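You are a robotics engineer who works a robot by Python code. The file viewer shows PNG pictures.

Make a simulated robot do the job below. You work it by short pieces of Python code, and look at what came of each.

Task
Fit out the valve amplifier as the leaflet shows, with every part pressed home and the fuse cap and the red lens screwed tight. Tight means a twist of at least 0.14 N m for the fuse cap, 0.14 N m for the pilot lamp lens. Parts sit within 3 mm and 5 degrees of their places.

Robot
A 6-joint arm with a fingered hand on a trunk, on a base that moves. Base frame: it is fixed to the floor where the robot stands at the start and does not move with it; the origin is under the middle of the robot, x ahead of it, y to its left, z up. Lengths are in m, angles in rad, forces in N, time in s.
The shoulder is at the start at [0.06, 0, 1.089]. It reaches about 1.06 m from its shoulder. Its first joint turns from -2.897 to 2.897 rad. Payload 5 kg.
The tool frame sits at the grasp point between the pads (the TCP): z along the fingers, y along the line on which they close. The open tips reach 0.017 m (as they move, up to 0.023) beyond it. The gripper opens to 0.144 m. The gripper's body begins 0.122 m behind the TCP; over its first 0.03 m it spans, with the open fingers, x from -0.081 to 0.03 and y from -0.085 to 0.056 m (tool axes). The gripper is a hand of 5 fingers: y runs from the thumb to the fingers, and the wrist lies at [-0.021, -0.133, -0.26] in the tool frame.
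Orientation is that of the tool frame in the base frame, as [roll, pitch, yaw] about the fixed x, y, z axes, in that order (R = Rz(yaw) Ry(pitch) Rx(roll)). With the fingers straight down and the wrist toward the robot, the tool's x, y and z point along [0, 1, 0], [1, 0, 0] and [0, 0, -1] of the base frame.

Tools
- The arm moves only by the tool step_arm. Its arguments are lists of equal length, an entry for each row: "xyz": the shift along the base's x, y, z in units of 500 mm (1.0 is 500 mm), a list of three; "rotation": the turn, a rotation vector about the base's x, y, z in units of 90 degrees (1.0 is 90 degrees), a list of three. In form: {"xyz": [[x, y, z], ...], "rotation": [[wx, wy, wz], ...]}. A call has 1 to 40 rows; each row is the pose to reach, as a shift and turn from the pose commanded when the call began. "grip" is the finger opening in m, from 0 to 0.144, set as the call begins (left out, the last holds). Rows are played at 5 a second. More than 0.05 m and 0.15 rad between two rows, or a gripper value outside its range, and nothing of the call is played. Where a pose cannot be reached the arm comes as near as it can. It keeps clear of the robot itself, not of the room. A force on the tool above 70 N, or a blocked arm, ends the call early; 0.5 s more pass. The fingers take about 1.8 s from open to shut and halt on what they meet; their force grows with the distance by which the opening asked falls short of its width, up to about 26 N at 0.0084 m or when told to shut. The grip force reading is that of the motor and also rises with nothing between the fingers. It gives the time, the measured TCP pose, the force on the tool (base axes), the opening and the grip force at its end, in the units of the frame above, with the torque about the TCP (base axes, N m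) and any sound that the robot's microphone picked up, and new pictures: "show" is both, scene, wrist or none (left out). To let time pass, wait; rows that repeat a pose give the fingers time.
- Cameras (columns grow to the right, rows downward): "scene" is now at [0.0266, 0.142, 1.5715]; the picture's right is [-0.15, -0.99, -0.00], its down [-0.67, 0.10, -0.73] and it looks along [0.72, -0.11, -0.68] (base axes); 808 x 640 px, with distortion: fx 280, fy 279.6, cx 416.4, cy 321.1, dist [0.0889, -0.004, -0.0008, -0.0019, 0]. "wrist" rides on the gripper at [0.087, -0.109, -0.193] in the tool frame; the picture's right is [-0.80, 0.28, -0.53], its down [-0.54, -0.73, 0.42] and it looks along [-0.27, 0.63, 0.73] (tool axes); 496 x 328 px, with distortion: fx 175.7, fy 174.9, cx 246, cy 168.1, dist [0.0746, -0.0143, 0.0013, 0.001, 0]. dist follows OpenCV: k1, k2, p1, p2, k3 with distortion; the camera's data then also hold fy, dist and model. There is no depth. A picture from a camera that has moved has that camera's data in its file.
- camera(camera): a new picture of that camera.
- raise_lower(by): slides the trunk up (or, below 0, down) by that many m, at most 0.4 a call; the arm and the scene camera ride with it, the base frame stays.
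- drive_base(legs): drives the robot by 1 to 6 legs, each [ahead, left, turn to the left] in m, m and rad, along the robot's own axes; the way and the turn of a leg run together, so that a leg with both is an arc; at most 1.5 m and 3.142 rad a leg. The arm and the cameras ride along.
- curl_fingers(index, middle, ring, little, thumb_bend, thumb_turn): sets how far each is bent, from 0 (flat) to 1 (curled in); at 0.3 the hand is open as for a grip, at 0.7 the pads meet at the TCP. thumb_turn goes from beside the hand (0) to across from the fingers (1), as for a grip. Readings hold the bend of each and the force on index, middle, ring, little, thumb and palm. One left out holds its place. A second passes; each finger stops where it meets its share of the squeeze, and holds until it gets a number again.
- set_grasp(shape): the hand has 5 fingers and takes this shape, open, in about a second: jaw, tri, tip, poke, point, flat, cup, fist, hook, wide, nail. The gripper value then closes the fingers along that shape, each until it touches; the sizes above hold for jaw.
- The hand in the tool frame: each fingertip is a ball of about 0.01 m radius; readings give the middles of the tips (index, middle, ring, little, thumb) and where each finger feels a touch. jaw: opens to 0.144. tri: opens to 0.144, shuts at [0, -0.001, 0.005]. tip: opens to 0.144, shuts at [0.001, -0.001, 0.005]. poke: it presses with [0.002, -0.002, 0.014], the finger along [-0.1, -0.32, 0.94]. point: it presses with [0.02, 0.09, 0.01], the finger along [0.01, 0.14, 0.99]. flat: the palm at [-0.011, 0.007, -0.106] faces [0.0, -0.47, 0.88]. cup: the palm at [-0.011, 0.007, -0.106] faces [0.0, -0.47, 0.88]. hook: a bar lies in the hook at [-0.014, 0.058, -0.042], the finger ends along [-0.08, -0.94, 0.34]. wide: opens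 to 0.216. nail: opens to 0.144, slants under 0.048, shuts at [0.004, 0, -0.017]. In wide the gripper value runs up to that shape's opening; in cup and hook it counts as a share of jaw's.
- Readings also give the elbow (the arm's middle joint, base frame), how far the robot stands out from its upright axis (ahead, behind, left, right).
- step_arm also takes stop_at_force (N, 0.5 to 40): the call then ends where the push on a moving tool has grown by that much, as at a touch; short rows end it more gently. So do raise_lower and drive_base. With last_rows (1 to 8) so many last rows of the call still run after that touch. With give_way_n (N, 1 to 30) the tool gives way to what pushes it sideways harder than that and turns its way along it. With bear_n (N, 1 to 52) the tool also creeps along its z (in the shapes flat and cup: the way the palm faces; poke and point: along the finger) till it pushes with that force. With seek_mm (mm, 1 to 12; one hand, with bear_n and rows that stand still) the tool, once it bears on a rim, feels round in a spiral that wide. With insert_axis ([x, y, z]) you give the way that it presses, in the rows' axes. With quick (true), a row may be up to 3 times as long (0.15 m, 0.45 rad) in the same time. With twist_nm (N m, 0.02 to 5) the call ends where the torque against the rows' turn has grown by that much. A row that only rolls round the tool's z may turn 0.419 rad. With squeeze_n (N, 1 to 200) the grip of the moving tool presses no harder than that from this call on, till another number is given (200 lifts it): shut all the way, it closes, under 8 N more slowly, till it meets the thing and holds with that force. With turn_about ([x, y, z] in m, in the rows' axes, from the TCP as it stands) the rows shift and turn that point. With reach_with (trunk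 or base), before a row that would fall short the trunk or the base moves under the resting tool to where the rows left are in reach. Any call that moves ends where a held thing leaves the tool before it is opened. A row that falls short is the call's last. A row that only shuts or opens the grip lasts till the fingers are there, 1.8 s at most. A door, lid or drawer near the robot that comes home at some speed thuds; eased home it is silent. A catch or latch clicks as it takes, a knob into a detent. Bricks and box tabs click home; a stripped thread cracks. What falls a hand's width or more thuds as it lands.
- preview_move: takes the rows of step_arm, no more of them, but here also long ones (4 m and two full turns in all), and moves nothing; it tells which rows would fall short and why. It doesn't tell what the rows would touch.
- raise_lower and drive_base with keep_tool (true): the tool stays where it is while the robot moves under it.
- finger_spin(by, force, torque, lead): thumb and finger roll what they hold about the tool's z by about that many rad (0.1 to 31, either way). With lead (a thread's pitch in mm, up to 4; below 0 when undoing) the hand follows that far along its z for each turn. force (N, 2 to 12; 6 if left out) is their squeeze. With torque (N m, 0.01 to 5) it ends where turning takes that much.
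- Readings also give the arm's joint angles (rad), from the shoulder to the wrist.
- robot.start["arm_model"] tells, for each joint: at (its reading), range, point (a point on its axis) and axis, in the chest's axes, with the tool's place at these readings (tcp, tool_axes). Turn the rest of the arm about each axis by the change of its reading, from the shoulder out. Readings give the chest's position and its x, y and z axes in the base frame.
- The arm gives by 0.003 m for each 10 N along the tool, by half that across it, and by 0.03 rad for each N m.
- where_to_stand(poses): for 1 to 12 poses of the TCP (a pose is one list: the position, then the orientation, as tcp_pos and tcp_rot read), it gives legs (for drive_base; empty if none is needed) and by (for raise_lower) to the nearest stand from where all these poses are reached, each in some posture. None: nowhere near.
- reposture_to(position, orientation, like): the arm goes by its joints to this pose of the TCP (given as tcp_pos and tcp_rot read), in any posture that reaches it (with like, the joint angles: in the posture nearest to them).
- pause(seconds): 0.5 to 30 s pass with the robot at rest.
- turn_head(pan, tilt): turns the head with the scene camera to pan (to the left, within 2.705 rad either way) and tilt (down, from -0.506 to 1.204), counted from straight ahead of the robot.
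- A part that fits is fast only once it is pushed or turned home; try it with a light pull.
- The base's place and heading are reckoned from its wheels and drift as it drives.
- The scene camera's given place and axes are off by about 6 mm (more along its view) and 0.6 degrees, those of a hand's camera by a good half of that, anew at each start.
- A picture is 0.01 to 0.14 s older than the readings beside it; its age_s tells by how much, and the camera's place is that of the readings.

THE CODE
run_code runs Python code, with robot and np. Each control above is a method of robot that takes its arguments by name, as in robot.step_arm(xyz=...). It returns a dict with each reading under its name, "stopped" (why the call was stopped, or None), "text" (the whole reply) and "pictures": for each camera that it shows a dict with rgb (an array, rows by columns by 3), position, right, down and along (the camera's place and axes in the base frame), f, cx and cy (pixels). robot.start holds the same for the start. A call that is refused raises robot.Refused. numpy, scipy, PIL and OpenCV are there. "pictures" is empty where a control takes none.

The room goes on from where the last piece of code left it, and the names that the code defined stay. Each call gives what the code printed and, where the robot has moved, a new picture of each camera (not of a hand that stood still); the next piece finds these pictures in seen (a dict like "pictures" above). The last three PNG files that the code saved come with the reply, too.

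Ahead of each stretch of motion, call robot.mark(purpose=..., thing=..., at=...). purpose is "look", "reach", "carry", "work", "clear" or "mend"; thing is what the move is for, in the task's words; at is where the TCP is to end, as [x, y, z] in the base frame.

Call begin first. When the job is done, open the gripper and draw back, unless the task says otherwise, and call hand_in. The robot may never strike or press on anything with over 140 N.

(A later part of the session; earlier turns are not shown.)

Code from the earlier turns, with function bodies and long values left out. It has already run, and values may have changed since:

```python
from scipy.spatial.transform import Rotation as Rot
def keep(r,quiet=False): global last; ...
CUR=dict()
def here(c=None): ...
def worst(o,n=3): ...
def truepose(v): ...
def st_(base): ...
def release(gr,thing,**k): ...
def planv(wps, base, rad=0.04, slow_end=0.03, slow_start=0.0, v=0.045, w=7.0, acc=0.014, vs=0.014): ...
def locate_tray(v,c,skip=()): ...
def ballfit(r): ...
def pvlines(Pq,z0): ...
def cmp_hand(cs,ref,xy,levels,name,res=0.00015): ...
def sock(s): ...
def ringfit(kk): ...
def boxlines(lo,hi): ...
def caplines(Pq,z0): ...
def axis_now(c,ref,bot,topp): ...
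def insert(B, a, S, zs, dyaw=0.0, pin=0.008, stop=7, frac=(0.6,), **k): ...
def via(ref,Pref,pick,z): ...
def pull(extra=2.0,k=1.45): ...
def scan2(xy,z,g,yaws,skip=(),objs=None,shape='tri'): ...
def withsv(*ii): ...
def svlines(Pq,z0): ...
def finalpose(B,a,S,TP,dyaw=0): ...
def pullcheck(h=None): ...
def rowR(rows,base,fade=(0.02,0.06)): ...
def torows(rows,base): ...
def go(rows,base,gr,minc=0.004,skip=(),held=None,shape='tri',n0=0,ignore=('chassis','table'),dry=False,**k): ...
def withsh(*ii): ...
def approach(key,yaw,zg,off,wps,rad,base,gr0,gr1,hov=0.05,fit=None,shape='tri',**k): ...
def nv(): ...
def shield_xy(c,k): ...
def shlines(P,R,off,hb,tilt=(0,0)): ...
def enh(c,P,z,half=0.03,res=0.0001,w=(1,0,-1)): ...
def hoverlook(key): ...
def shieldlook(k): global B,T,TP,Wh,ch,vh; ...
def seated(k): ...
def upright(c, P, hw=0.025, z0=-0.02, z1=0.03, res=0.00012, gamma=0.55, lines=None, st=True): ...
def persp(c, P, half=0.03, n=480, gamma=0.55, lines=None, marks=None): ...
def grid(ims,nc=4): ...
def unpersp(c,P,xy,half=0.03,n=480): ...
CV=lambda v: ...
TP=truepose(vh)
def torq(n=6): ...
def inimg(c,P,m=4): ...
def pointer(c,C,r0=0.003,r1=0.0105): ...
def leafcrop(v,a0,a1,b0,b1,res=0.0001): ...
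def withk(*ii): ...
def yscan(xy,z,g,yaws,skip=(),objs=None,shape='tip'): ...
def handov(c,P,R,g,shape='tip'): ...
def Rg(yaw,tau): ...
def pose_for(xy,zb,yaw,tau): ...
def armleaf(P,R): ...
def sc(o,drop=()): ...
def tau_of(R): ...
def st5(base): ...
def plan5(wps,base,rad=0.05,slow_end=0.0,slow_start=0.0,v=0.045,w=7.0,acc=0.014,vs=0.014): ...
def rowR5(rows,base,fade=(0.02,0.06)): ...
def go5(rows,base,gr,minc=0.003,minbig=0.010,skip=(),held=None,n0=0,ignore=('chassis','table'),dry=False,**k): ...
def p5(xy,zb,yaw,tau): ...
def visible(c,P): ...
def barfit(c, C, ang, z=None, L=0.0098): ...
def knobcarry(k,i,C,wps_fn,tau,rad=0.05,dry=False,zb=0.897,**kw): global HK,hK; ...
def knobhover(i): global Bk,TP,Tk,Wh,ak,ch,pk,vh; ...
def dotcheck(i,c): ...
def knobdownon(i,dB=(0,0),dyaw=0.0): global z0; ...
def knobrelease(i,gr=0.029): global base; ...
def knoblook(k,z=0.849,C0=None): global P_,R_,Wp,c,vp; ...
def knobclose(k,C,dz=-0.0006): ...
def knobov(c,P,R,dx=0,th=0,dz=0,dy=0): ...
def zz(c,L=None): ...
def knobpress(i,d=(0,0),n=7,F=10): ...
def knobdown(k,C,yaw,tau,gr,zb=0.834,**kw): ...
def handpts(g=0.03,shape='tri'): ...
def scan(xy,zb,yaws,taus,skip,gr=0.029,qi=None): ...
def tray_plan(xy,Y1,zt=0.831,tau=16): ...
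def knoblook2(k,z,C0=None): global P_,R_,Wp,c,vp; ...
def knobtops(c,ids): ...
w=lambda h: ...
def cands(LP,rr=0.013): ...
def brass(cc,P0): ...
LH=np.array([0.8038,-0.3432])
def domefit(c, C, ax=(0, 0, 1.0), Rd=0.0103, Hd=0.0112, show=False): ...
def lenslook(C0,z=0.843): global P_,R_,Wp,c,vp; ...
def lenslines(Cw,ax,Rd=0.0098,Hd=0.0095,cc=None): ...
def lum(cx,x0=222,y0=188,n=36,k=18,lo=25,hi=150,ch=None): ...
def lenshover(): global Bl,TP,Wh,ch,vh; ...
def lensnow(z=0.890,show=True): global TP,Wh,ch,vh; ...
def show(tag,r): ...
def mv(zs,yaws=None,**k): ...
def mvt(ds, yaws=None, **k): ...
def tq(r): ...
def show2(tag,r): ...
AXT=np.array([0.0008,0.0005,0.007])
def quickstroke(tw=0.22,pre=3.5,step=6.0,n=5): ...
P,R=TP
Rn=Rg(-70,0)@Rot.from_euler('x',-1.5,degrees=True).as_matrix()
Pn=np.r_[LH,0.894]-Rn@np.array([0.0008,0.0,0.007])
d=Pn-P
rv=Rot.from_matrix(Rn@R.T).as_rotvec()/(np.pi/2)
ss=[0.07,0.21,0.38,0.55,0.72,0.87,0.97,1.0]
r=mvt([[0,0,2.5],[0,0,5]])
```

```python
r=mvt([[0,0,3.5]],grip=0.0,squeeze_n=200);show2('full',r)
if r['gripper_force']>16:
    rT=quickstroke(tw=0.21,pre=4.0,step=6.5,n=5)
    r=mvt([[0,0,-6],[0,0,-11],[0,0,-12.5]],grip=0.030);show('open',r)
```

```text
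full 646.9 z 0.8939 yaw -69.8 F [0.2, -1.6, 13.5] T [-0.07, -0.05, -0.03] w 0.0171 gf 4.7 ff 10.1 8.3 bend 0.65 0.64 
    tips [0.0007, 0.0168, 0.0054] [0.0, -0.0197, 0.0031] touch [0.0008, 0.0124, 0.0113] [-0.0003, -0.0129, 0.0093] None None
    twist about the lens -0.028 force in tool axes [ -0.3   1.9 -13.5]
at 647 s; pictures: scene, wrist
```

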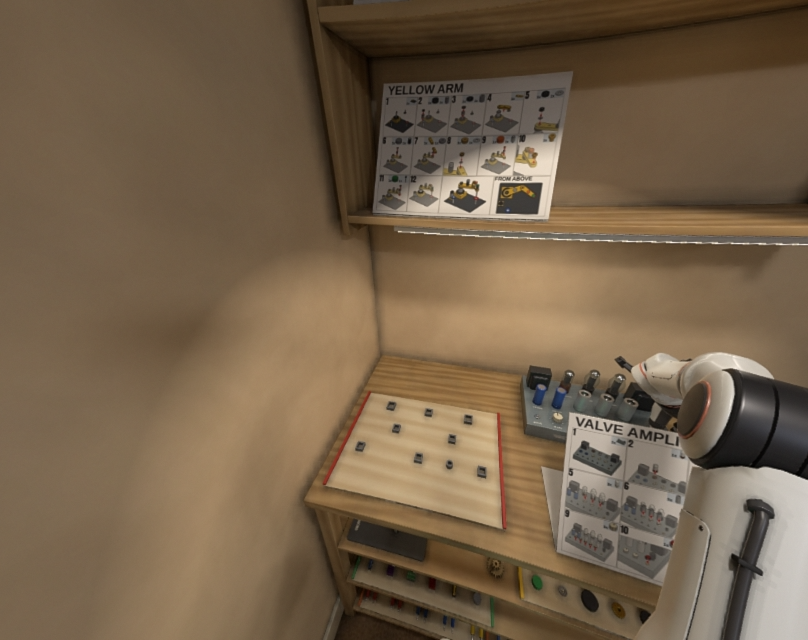

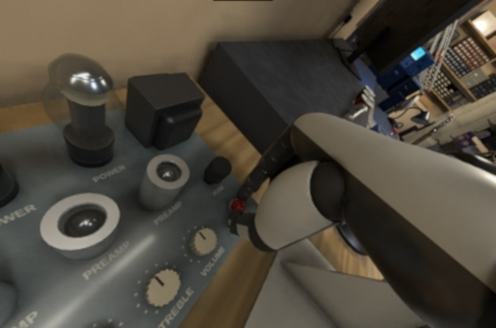

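```python
r=mvt([[0,0,2.0]],grip=0.005,squeeze_n=200);show2('fresh',r)
if r['gripper_force']>16:
    ta=(CUR['R']@AXT).tolist()
    r=mv([-0.001,-0.002,-0.002,-0.002,-0.002],[-6.5*(k+1) for k in range(5)],turn_about=ta,twist_nm=0.21);show2('stroke',r);rT=r
    r=mvt([[0,0,-6],[0,0,-11],[0,0,-12.5]],grip=0.030);show('open',r)
```

```text
fresh 647.4 z 0.8936 yaw -69.9 F [-0.8, -1.1, 16.0] T [-0.04, -0.03, -0.03] w 0.0173 gf 5.1 ff 11.4 9.7 bend 0.65 0.64 
    tips [0.0005, 0.018, 0.0052] [-0.0002, -0.0196, 0.003] touch [0.0008, 0.0117, 0.0118] [-0.0001, -0.0131, 0.0095] None None
    twist about the lens -0.029 force in tool axes [ -1.1   1.2 -16. ]
at 647 s; pictures: scene, wrist
```

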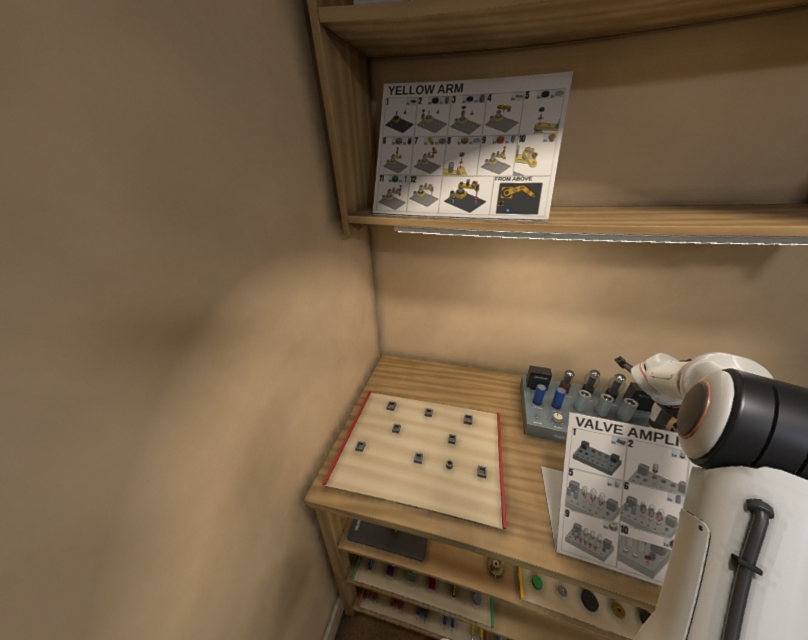

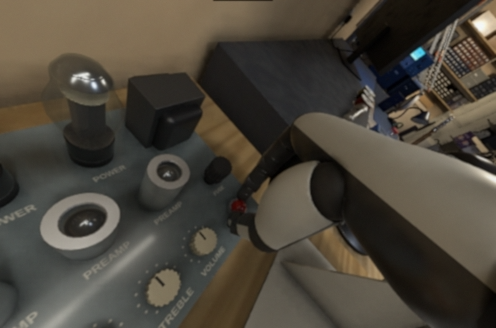

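```python
r=mvt([[-0.5,0,3.5],[-1,0,7]]);show2('bear',r)
ta=(CUR['R']@np.array([0.0,-0.0005,0.010])).tolist();good=0;TT=[]
for i,a in enumerate([6,4,3,3,2.5,2.5,2.5,2.5,2.5,2.5,2.5]):
    if good: r=keep(robot.pause(seconds=0.5),True)
    else: r=mv([0],[-a],turn_about=ta)
    show2('step %d'%i,r);TT.append(tq(r));t=r.get('touch')
    if t is None or t[0] is None or t[4] is None or t[0][1]-t[4][1]>0.032 or r['fingertips'][4][0]<-0.008: print('abort');break
    good=good+1 if tq(r)>=0.19 else 0
    if good>=3 or tq(r)>0.27: break
r=mvt([[0.5,0,-8],[1,0,-16],[1,0,-19.5],[1,0,-19.5]]);show2('unload',r)
r=mvt([[0,0,0]],grip=0.030);show('open',r)
here();zt=lensnow(0.887);print(np.round(TT,3))
```

```text
bear 647.9 z 0.8912 yaw -69.9 F [-2.1, -0.7, 26.7] T [0.05, 0.02, -0.05] w 0.018 gf 4.4 ff 13.9 16.1 bend 0.65 0.64 
    tips [0.0005, 0.018, 0.0052] [0.0005, -0.0194, 0.0032] touch [0.0007, 0.0122, 0.0092] [0.0004, -0.0142, 0.0094] None None
    twist about the lens -0.049 force in tool axes [ -2.1   0.6 -26.7]
step 0 648.7 z 0.8925 yaw -75.7 F [0.0, 0.8, 25.0] T [0.1, 0.05, 0.08] w 0.018 gf 5.0 ff 13.1 16.4 bend 0.65 0.64 
    tips [0.0005, 0.018, 0.0052] [-0.0024, -0.0205, 0.0033] touch [-0.001, 0.0115, 0.0094] [-0.0008, -0.0145, 0.0092] None None
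    twist about the lens 0.079 force in tool axes [  0.3  -0.1 -25. ]
step 1 649.1 z 0.8923 yaw -79.5 F [1.6, -0.2, 26.2] T [0.05, 0.04, 0.1] w 0.018 gf 5.2 ff 14.6 16.3 bend 0.65 0.64 
    tips [0.0005, 0.018, 0.0052] [-0.0027, -0.0214, 0.0023] touch [0.0, 0.0121, 0.0094] [-0.0017, -0.0136, 0.009] None None
    twist about the lens 0.100 force in tool axes [  1.5   1.4 -26.2]
step 2 649.9 z 0.8924 yaw -82.7 F [2.2, 0.0, 24.2] T [0.09, 0.01, 0.13] w 0.018 gf 4.9 ff 14.5 15.1 bend 0.65 0.64 
    tips [0.0005, 0.018, 0.0052] [-0.004, -0.0207, 0.0027] touch [0.0001, 0.0119, 0.0092] [-0.0033, -0.0141, 0.0082] None None
    twist about the lens 0.129 force in tool axes [  2.1   1.4 -24.2]
step 3 650.4 z 0.8907 yaw -85.6 F [1.8, 0.1, 23.9] T [0.11, 0.01, 0.11] w 0.0186 gf 5.1 ff 14.2 17.4 bend 0.64 0.64 
    tips [0.0005, 0.018, 0.0052] [-0.0039, -0.0218, 0.0033] touch [0.001, 0.0133, 0.0091] [-0.0013, -0.0162, 0.0089] None None
    twist about the lens 0.109 force in tool axes [  1.8   1.2 -23.9]
step 4 650.9 z 0.8908 yaw -87.9 F [0.5, 0.6, 23.3] T [0.15, 0.02, 0.15] w 0.0186 gf 4.6 ff 11.9 17.7 bend 0.64 0.64 
    tips [0.0005, 0.018, 0.0052] [-0.0039, -0.0218, 0.0033] touch [0.0001, 0.0117, 0.0082] [-0.002, -0.0184, 0.0108] None None
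    twist about the lens 0.149 force in tool axes [  0.7   0.2 -23.3]
step 5 651.3 z 0.8907 yaw -90.2 F [1.0, -0.7, 23.3] T [0.02, -0.04, 0.15] w 0.0186 gf 5.4 ff 15.8 15.0 bend 0.64 0.64 
    tips [0.0005, 0.018, 0.0052] [-0.0039, -0.0218, 0.0033] touch [0.0014, 0.0143, 0.0098] [-0.0026, -0.0161, 0.0094] None None
    twist about the lens 0.150 force in tool axes [  0.8   1.6 -23.3]
step 6 651.8 z 0.8907 yaw -92.9 F [0.9, -1.2, 22.7] T [0.17, 0.03, 0.14] w 0.0185 gf 5.4 ff 13.9 16.8 bend 0.64 0.64 
    tips [0.0005, 0.018, 0.0052] [-0.0051, -0.0221, 0.0024] touch [0.0015, 0.0128, 0.01] [-0.0034, -0.0172, 0.0104] None None
    twist about the lens 0.141 force in tool axes [  0.5   2.  -22.7]
step 7 652.3 z 0.891 yaw -95.7 F [1.7, -1.9, 24.0] T [-0.03, -0.02, 0.17] w 0.0186 gf 4.9 ff 18.0 14.1 bend 0.64 0.64 
    tips [0.0005, 0.018, 0.0052] [-0.006, -0.0219, 0.0031] touch [0.0021, 0.0141, 0.0112] [-0.0036, -0.0162, 0.0092] None None
    twist about the lens 0.171 force in tool axes [  1.    3.  -23.9]
step 8 652.7 z 0.891 yaw -97.7 F [2.8, -2.1, 22.6] T [-0.01, -0.04, 0.21] w 0.018 gf 5.2 ff 18.6 14.0 bend 0.64 0.64 
    tips [0.0005, 0.018, 0.0052] [-0.0061, -0.0208, 0.0031] touch [0.0019, 0.0146, 0.0109] [-0.0034, -0.0177, 0.0091] None None
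    twist about the lens 0.211 force in tool axes [  2.    3.5 -22.5]
abort
unload 653.8 z 0.8956 yaw -98.4 F [0.1, -2.3, 0.5] T [-0.04, 0.01, -0.04] w 0.0174 gf 5.5 ff 5.1 2.7 bend 0.65 0.65 
    tips [0.0008, 0.0168, 0.0054] [-0.0023, -0.0189, 0.0031] touch [0.0007, 0.0102, 0.0094] [-0.0008, -0.0094, 0.0066] None None
    twist about the lens -0.038 force in tool axes [-0.7  2.2 -0.4]
open 655.3 z 0.8949 yaw -98.3 F [-0.3, -1.2, -0.3] T [0.03, -0.01, -0.03] w 0.029 gf 0.0 ff 0.0 0.1 bend 0.61 0.62 
    tips [0.0004, 0.0265, 0.0064] [0.0002, -0.0258, 0.0055] touch None None None None
W168 pnp [-1.  -2.5  0.2 -0.4  0.2 -0.2] rms 0.10 n 12
W168 [ 0.8032 -0.3429  0.8954] yaw -98.3 tilt [-0.3 -1.5] ring top z if centred 0.8876 side 0.76 dr 0.19 e 0.11 axis in tool [0.0006 0.0001 0.005 ]
[0.079 0.1   0.129 0.109 0.149 0.15  0.141 0.171 0.211]
at 655 s; pictures: scene, wrist, a.png
```

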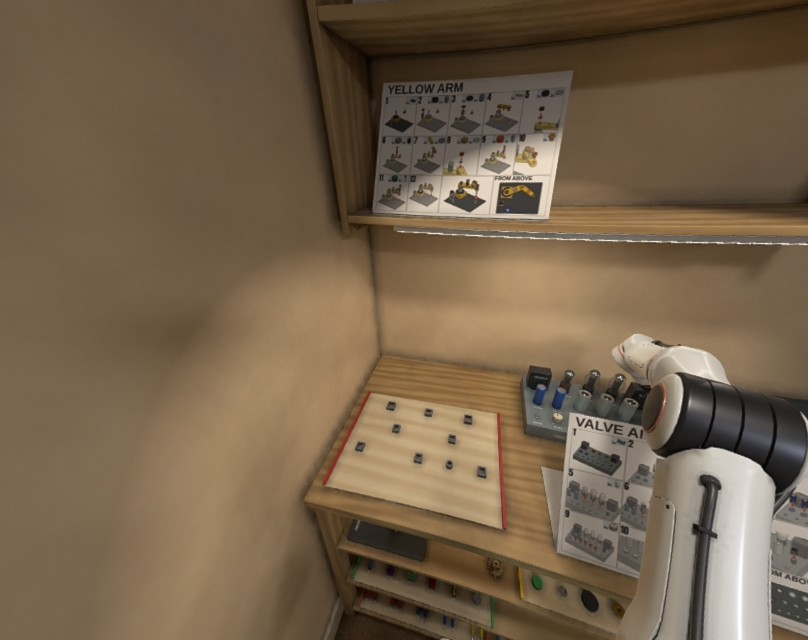

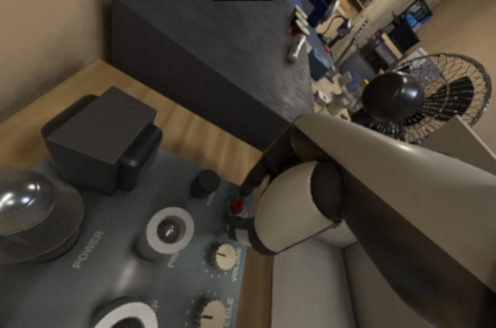

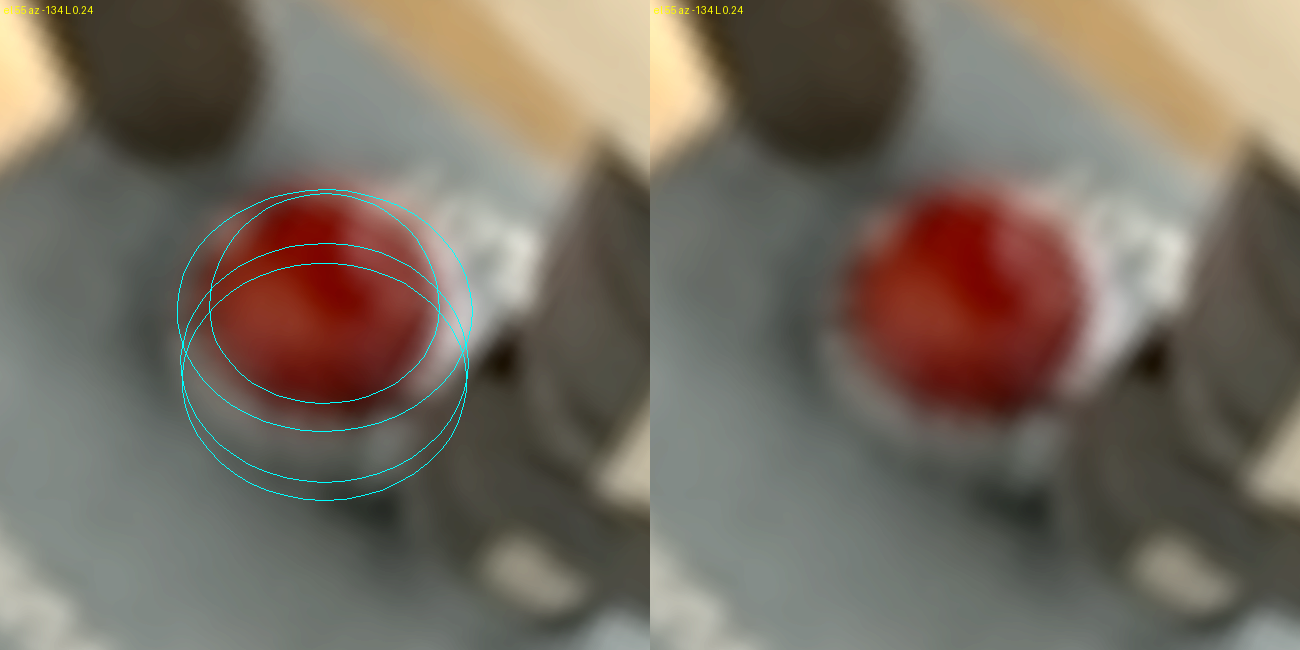

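```python
P,R=TP;Rn=Rg(-72,0)@Rot.from_euler('x',-1.5,degrees=True).as_matrix()
Pn=np.r_[LH,0.899]-Rn@np.array([0.0012,-0.0003,0.012]);Pn[2]=0.899
d=Pn-P;rv=Rot.from_matrix(Rn@R.T).as_rotvec()/(np.pi/2);ss=[0.15,0.42,0.7,0.92,1.0]
robot.mark(purpose='mend',thing='red lens',at=Pn.tolist())
r=keep(robot.step_arm(xyz=[[d[0]*a/0.5,d[1]*a/0.5,d[2]*min(1,6*a)/0.5] for a in ss],rotation=[(rv*a).tolist() for a in ss],grip=0.0155,squeeze_n=7),True);show('back',r)
here();zt=lensnow(0.887)
```

```text
back 656.8 z 0.8996 yaw -72.1 F [-0.7, -0.2, 1.4] T [0.01, -0.01, -0.02] w 0.0174 gf 5.1 ff 1.7 1.5 bend 0.68 0.66 
    tips [0.0003, 0.0159, 0.004] [-0.0003, -0.0158, 0.0032] touch [0.0005, 0.0078, 0.0104] [0.0003, -0.0081, 0.0098] None None
W169 pnp [-1.9 -1.7  0.8 -0.5  0.2 -3.1] rms 0.15 n 18
W169 [ 0.8027 -0.3436  0.8991] yaw -72.2 tilt [ 0.6 -1. ] ring top z if centred 0.8875 side 0.33 dr 0.02 e 0.15 axis in tool [ 0.0012 -0.0002  0.005 ]
at 657 s; pictures: scene, wrist, a.png
```

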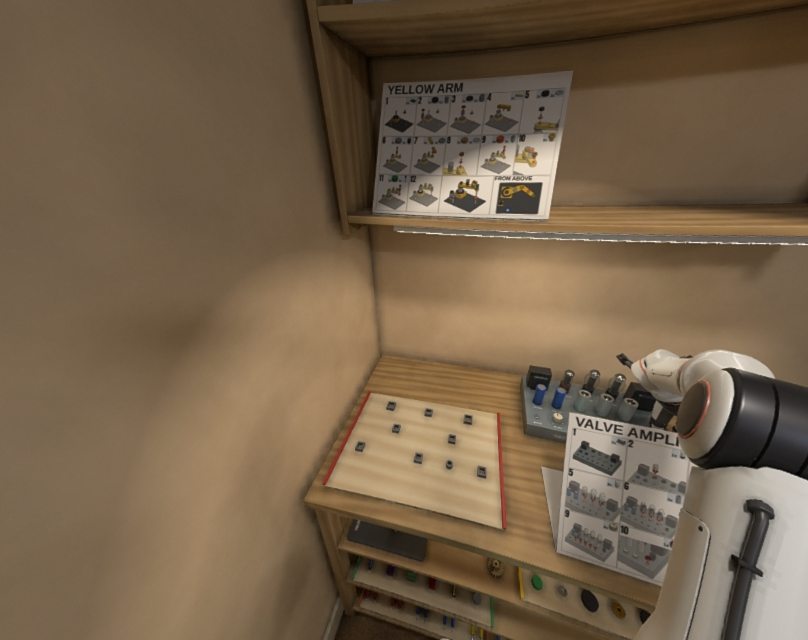

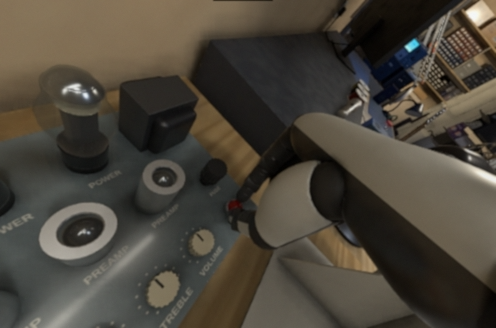

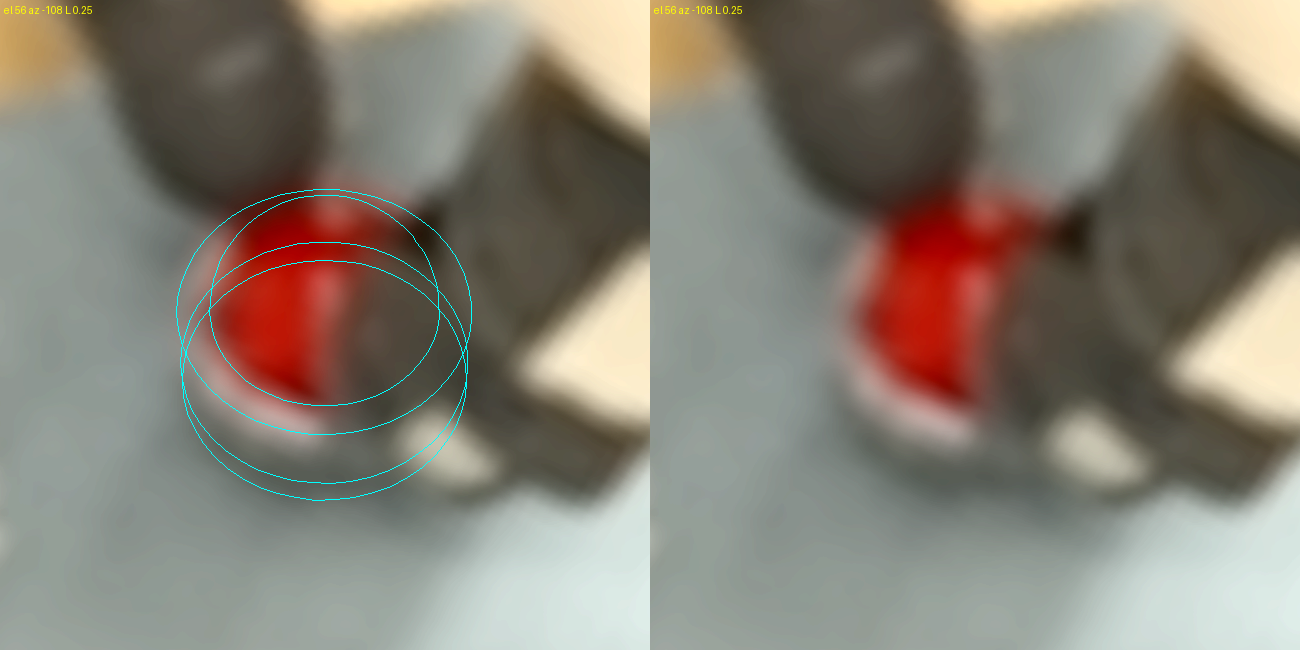

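```python
r=mvt([[0,0,0]],grip=0.023);show('free',r)
r=mvt([[0,0,0]],grip=0.0175,squeeze_n=200);show('narrow',r)
robot.mark(purpose='work',thing='red lens',at=[0.8033,-0.3433,0.8935])
r=mvt([[0,0,2.5],[0,0,5],[0,0,7.5],[0,0,9.5]]);show2('seat',r)
here();zt=lensnow(0.887)
```

```text
free 658.1 z 0.8992 yaw -72.1 F [-0.5, -0.3, -0.5] T [0.03, 0.0, 0.0] w 0.0221 gf 0.1 ff 0.0 0.2 bend 0.66 0.64 
    tips [0.0016, 0.0182, 0.0049] [0.0003, -0.019, 0.0032] touch None None None None
narrow 658.8 z 0.8994 yaw -72.1 F [-0.4, 0.5, 0.4] T [-0.01, -0.03, 0.0] w 0.0166 gf 0.1 ff 0.5 0.5 bend 0.66 0.65 
    tips [0.0005, 0.0173, 0.0049] [-0.0007, -0.0174, 0.0039] touch [0.0009, 0.009, 0.0108] [0.0002, -0.0088, 0.0106] None None
seat 659.9 z 0.8934 yaw -72.1 F [-1.1, 0.1, 6.9] T [0.01, -0.04, -0.01] w 0.0171 gf 0.0 ff 2.6 3.1 bend 0.64 0.65 
    tips [0.001, 0.0193, 0.0053] [-0.0002, -0.0209, 0.0037] touch [0.0008, 0.0127, 0.0106] [0.0003, -0.0131, 0.01] None None
    twist about the lens -0.010 force in tool axes [-1.  -0.3 -6.9]
W170 pnp [-1.6 -1.8 -0.5 -0.7  0.3 -2.4] rms 0.15 n 17
W170 [ 0.8038 -0.3436  0.8929] yaw -72.3 tilt [ 0.8 -1.1] ring top z if centred 0.8868 side 0.50 dr 0.16 e 0.17 axis in tool [ 0.     -0.0005  0.005 ]
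at 660 s; pictures: scene, wrist, a.png
```

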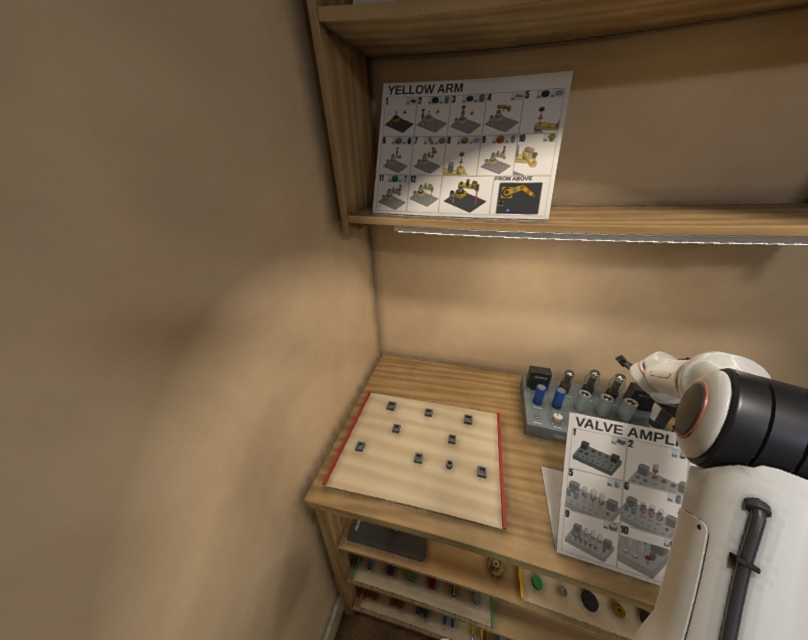

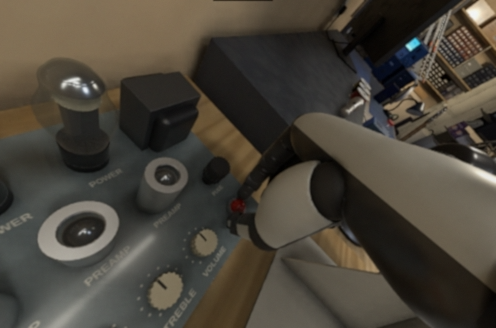

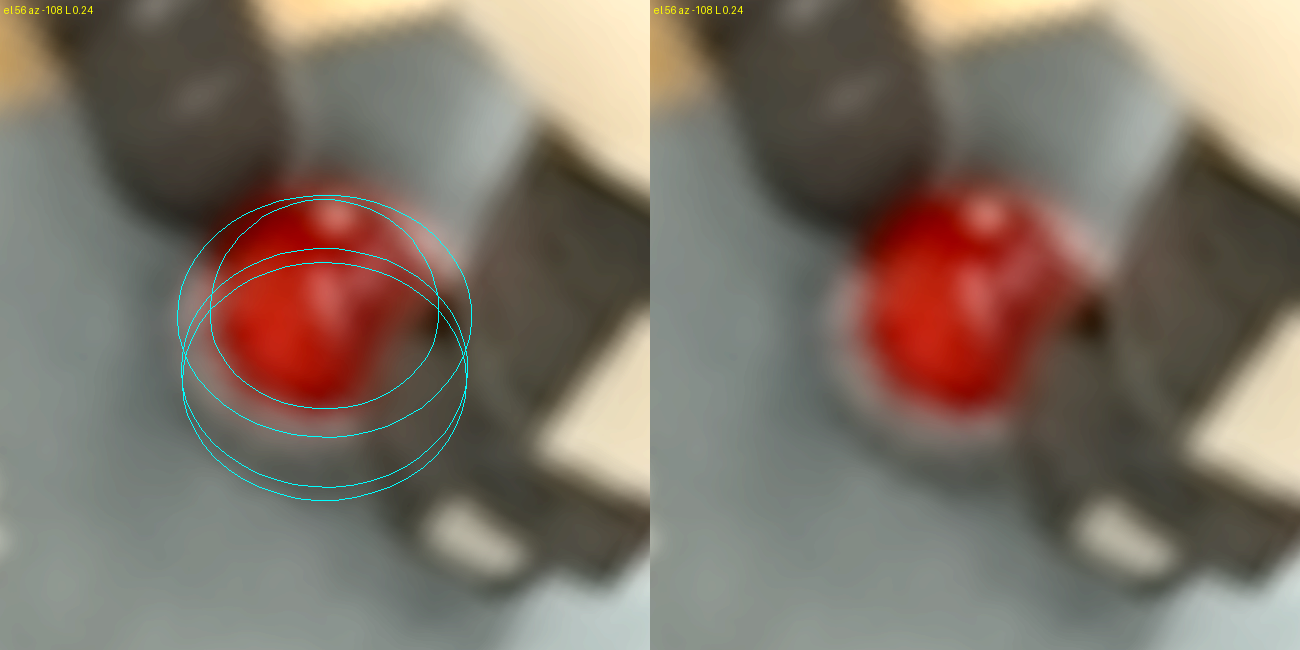

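```python
ok=True
for sq,dz in ((7,3.3),(13,5.5),(18,4.8)):
    r=mvt([[-0.3,0,dz*0.7],[-0.4,0,dz]],grip=0.0,squeeze_n=sq);show2('sq %d'%sq,r)
    if r['gripper_force']<sq*0.75: ok=False;break
TT=[];tot=dz
if ok:
    ta=(CUR['R']@np.array([0.0,0.0,0.009])).tolist();good=0
    for i,a in enumerate([8,5,4,3,2.5,2.5,2.5,2.5,2.5,2.5]):
        if good: r=keep(robot.pause(seconds=0.5),True)
        else: r=mv([0],[-a],turn_about=ta)
        show2('step %d'%i,r);TT.append(tq(r));t=r.get('touch')
        if t is None or t[0] is None or t[4] is None or t[0][1]-t[4][1]>0.031 or r['fingertips'][4][0]<-0.009 or r['gripper_force']<7: print('abort');break
        good=good+1 if tq(r)>=0.19 else 0
        if good>=3 or tq(r)>0.27: break
    h=r['force'][2]/1.55+2
    r=mvt([[0.5,0,-h*0.45],[1,0,-h*0.85],[1,0,-h],[1,0,-h]],grip=0.029);show2('open',r)
here();zt=lensnow(0.887);print(np.round(TT,3))
```

```text
sq 7 660.8 z 0.8934 yaw -72.1 F [-1.0, 0.9, 10.5] T [0.01, 0.01, 0.0] w 0.0176 gf 5.3 ff 8.2 8.5 bend 0.64 0.65 
    tips [0.0008, 0.0182, 0.0063] [0.0005, -0.0196, 0.0037] touch [0.0, 0.0133, 0.01] [-0.0002, -0.0134, 0.0099] None None
    twist about the lens -0.001 force in tool axes [ -0.6  -0.9 -10.5]
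sq 13 661.5 z 0.8922 yaw -72.0 F [-2.3, 3.0, 19.2] T [-0.02, 0.02, -0.04] w 0.019 gf 4.9 ff 10.0 13.1 bend 0.64 0.64 
    tips [0.0013, 0.019, 0.0064] [-0.0016, -0.0202, 0.0042] touch [-0.0002, 0.0116, 0.0093] [-0.0001, -0.0143, 0.0082] None None
    twist about the lens -0.042 force in tool axes [ -1.1  -3.1 -19.3]
W171 pnp [-1.6 -2.2 -0.7 -0.8  0.3 -2.5] rms 0.15 n 17
W171 [ 0.8043 -0.344   0.8909] yaw -72.1 tilt [ 0.8 -1.4] ring top z if centred 0.8877 side 0.52 dr 0.19 e 0.16 axis in tool [-0.0002 -0.0011  0.005 ]
[]
at 662 s; pictures: scene, wrist, a.png
```

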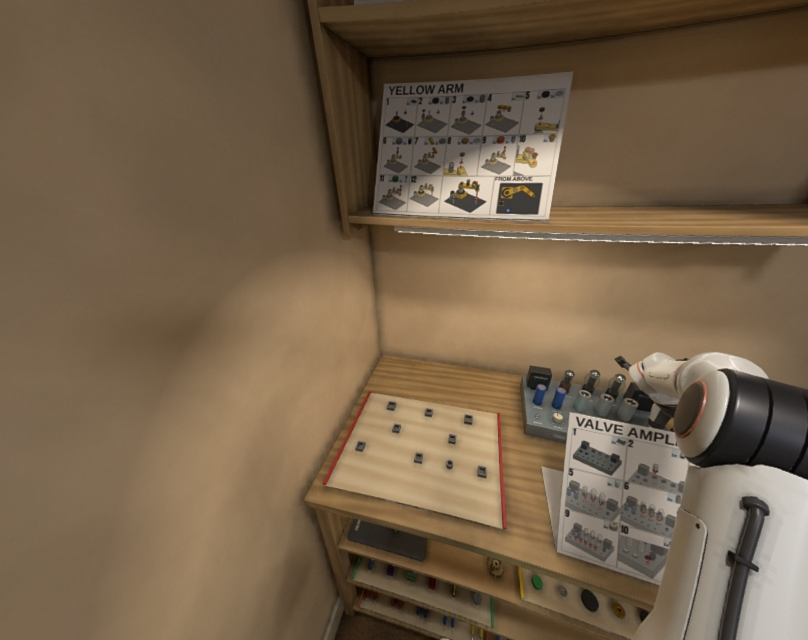

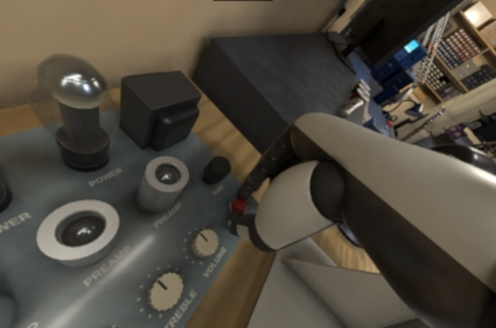

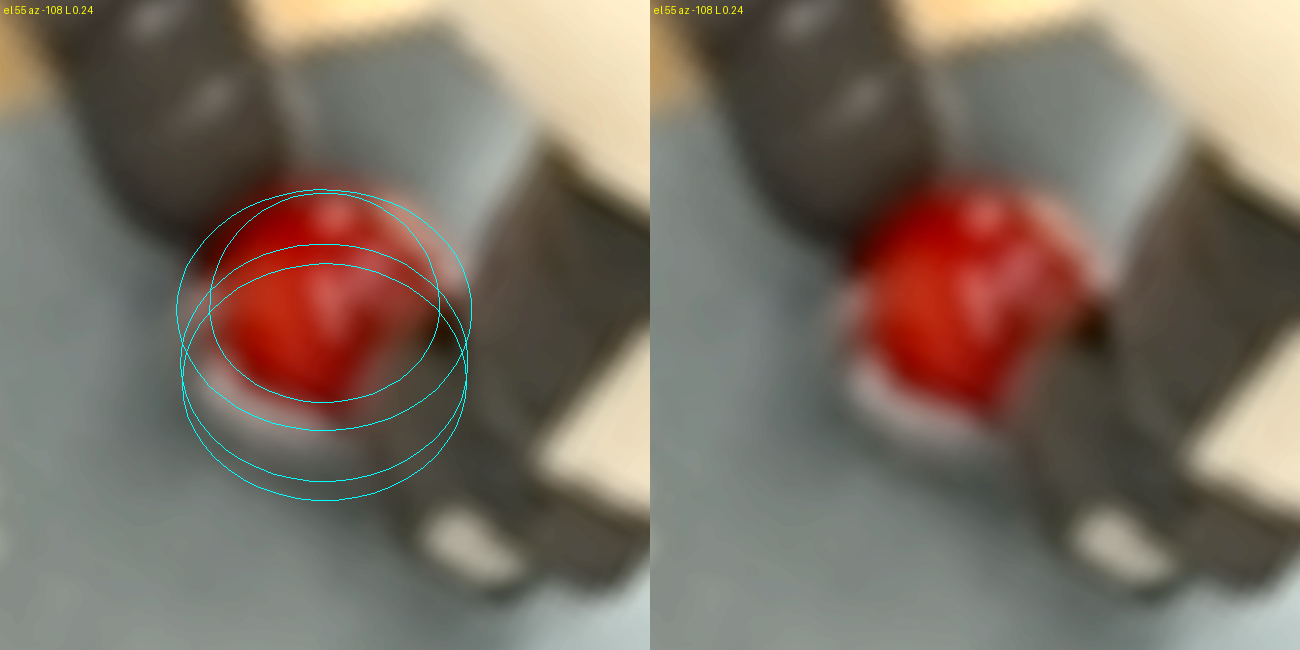

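```python
P,R=TP;Rn=Rg(-70,0)@Rot.from_euler('x',-0.6,degrees=True).as_matrix()
rv=Rot.from_matrix(Rn@R.T).as_rotvec()/(np.pi/2);h=12.5;ss=[0.45,0.85,1,1]
robot.mark(purpose='mend',thing='red lens',at=[0.8032,-0.3430,0.892])
r=keep(robot.step_arm(xyz=[(R@np.array([0.6,-0.8,-h])*0.001*a/0.5).tolist() for a in ss],rotation=[(rv*a).tolist() for a in ss]),True);show('unload',r)
r=mvt([[0,0,0]],grip=0.029);show('open',r)
here();zt=lensnow(0.887)
```

```text
unload 662.5 z 0.8944 yaw -70.1 F [0.2, -1.1, 1.6] T [-0.03, -0.03, -0.02] w 0.0174 gf 5.4 ff 4.3 3.3 bend 0.65 0.65 
    tips [0.0011, 0.0183, 0.0059] [-0.0005, -0.0183, 0.0039] touch [0.0011, 0.0135, 0.0114] [-0.0003, -0.0113, 0.0091] None None
open 664.0 z 0.8944 yaw -70.0 F [-0.2, 0.1, 0.2] T [-0.01, 0.03, 0.05] w 0.0288 gf 0.0 ff 0.0 0.0 bend 0.61 0.62 
    tips [0.0007, 0.0251, 0.0064] [0.0, -0.0238, 0.0047] touch None None None None
W172 pnp [-1.2 -2.4 -0.1 -0.3  0.3 -1.1] rms 0.17 n 19
W172 [ 0.8026 -0.3424  0.8936] yaw -70.1 tilt [-0.  -0.3] ring top z if centred 0.8872 side 0.52 dr 0.37 e 0.11 axis in tool [0.0008 0.0012 0.005 ]
at 664 s; pictures: scene, wrist, a.png
```

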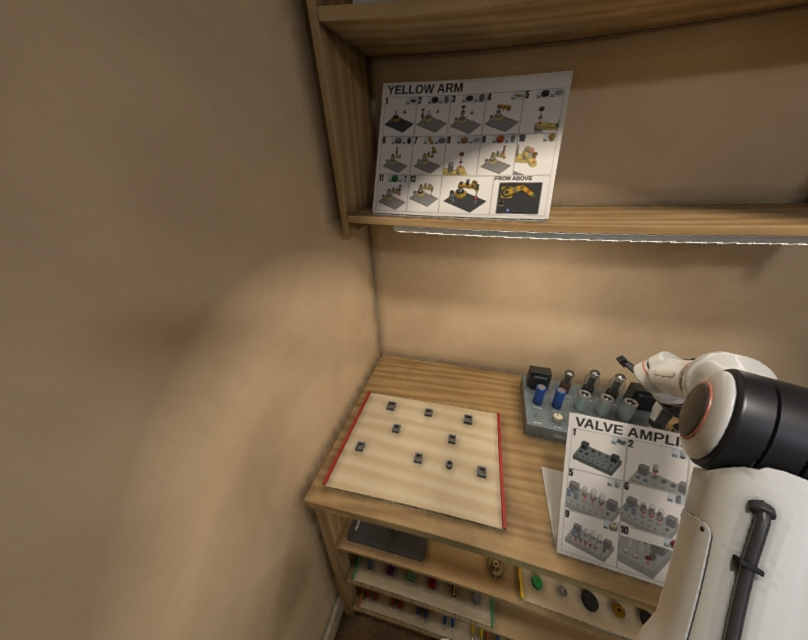

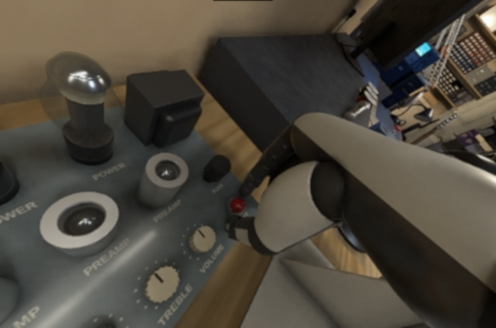

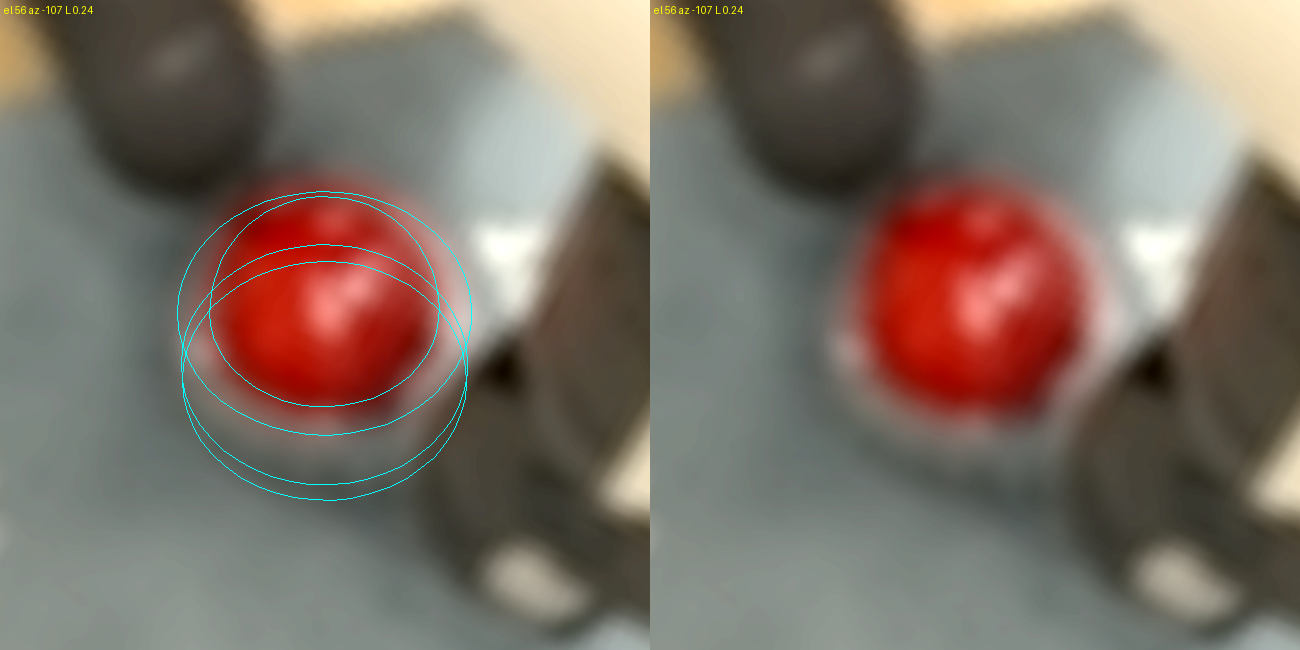

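```python
robot.mark(purpose='work',thing='red lens',at=[0.8033,-0.3433,0.8897])
r=mvt([[0.2,0.5,2.4],[0.3,0.9,4.0]]);show('down',r)
r=mvt([[0,0,0],[0,0,0.3],[0,0,1.2],[0,0,2.2]],grip=0.0,squeeze_n=7.5);show2('close',r)
if r['gripper_force']>6.5:
    r=mvt([[-0.2,-0.3,3.0]],squeeze_n=15);show2('15',r)
if r['gripper_force']>13:
    ta=(CUR['R']@np.array([0.0008,-0.003,0.007])).tolist()
    r=mv([-0.003,-0.0038,-0.0038,-0.0038,-0.0038],[-3,-9,-15,-21,-26],squeeze_n=25,turn_about=ta,twist_nm=0.22);show2('stroke',r);rT=r
    if r['gripper_force']>13:
        r=keep(robot.pause(seconds=0.5),True);show2('hold',r)
h=max(r['force'][2],0)/1.55+2.5
r=mvt([[0,0,-h*0.5],[0,0,-h*0.9],[0,0,-h]],grip=0.029);show2('open',r)
here();zt=lensnow(0.887)
```

```text
down 664.7 z 0.8913 yaw -70.0 F [0.7, 0.0, 1.8] T [-0.01, -0.03, 0.03] w 0.0288 gf 0.1 ff 1.0 0.7 bend 0.61 0.62 
    tips [0.0006, 0.0243, 0.0058] [0.0, -0.0238, 0.0047] touch [0.0048, 0.0271, 0.0181] [0.0048, -0.0294, 0.0184] None None
close 666.0 z 0.8913 yaw -70.1 F [-0.6, -1.3, 6.5] T [0.0, 0.01, -0.05] w 0.0201 gf 7.6 ff 8.6 9.8 bend 0.64 0.65 
    tips [0.0014, 0.0196, 0.0055] [0.0004, -0.0206, 0.0036] touch [0.0016, 0.0159, 0.0091] [0.001, -0.0153, 0.0091] None None
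    twist about the lens -0.049 force in tool axes [-1.   1.  -6.5]
15 666.7 z 0.891 yaw -70.1 F [-3.4, 0.7, 11.2] T [-0.04, -0.03, -0.07] w 0.0207 gf 14.6 ff 16.8 16.7 bend 0.64 0.64 
    tips [0.0014, 0.0196, 0.0055] [0.0, -0.0198, 0.0043] touch [0.0023, 0.0141, 0.0096] [0.0009, -0.013, 0.0081] None None
    twist about the lens -0.070 force in tool axes [ -3.   -1.8 -11.2]
stroke 668.2 z 0.8898 yaw -95.6 F [2.2, -1.3, 17.3] T [0.06, 0.03, 0.14] w 0.0202 gf 13.1 ff 18.1 20.9 bend 0.65 0.64 
    tips [0.0028, 0.0192, 0.005] [-0.0069, -0.0203, 0.0026] touch [0.0018, 0.013, 0.008] [-0.0039, -0.015, 0.0075] None None
    twist about the lens 0.141 force in tool axes [  1.6   2.1 -17.3]
hold 668.7 z 0.8896 yaw -95.6 F [2.3, -1.1, 16.5] T [0.06, -0.01, 0.12] w 0.0215 gf 13.2 ff 17.7 21.7 bend 0.65 0.64 
    tips [0.0008, 0.0186, 0.0046] [-0.0069, -0.0203, 0.0026] touch [0.0017, 0.0131, 0.0068] [-0.004, -0.0154, 0.0085] None None
    twist about the lens 0.120 force in tool axes [  1.7   1.9 -16.5]
open 669.8 z 0.8928 yaw -95.8 F [0.1, 0.4, -0.8] T [-0.02, 0.0, -0.02] w 0.0271 gf 0.1 ff 0.0 0.0 bend 0.62 0.63 
    tips [0.0012, 0.0228, 0.0072] [-0.0058, -0.0238, 0.003] touch None None None None
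    twist about the lens -0.020 force in tool axes [ 0.2 -0.3  0.8]
W173 pnp [-2.  -0.7  1.  -0.6  0.2 -0.8] rms 0.08 n 13
W173 [ 0.8013 -0.3431  0.8933] yaw -96.0 tilt [-0.1 -0.2] ring top z if centred 0.8873 side 0.87 dr 0.39 e 0.13 axis in tool [ 0.0025 -0.0002  0.005 ]
at 670 s; pictures: scene, wrist, a.png
```

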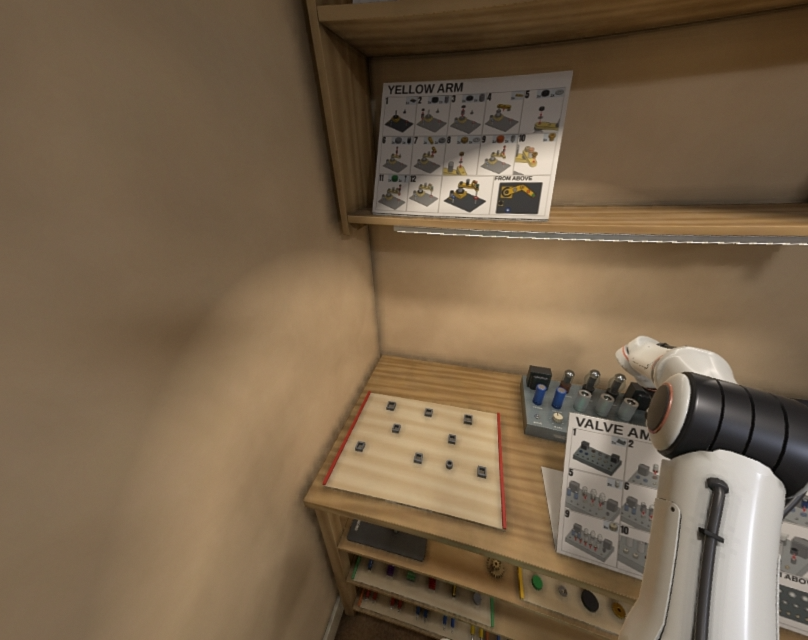

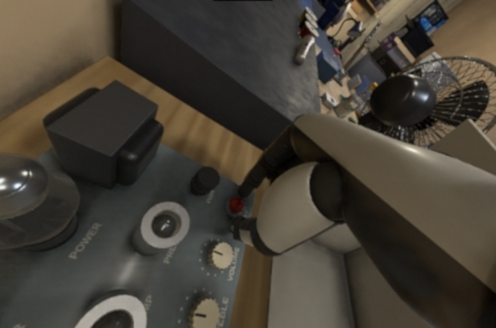

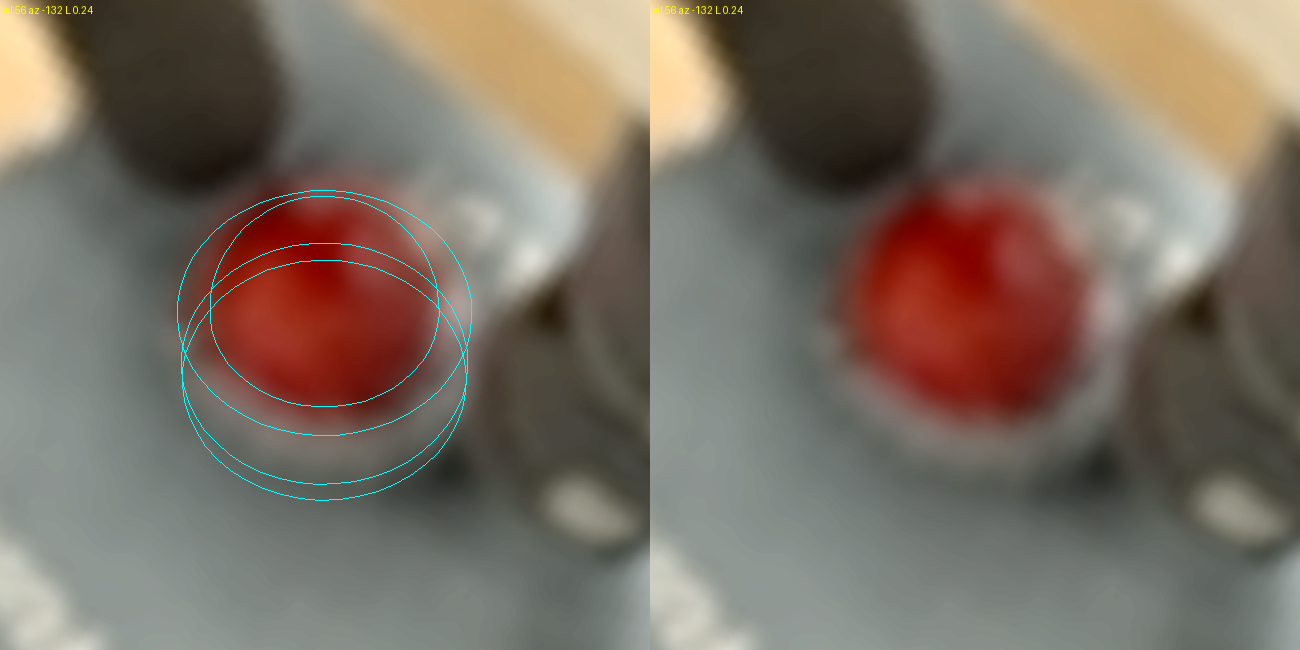

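```python
import inspect
print(CUR, TP)
w=robot.camera(camera='wrist')
s=robot.camera(camera='scene')
from PIL import Image
Image.fromarray(w['pictures']['wrist']['rgb']).resize((1488,984),Image.LANCZOS).save('w.png')
Image.fromarray(s['pictures']['scene']['rgb']).save('s.png')
print(w['text'])
```

```text
{'P': array([ 0.8033, -0.3424,  0.8924]), 'R': array([[ 0.9947, -0.1031, -0.0023],
       [-0.1031, -0.9947, -0.0029],
       [-0.0019,  0.0032, -1.    ]])} (array([ 0.8013, -0.3431,  0.8933]), array([[ 0.9946, -0.104 , -0.0025],
       [-0.104 , -0.9946, -0.0035],
       [-0.0021,  0.0038, -1.    ]]))
taken
at 670 s; pictures: w.png, s.png
```

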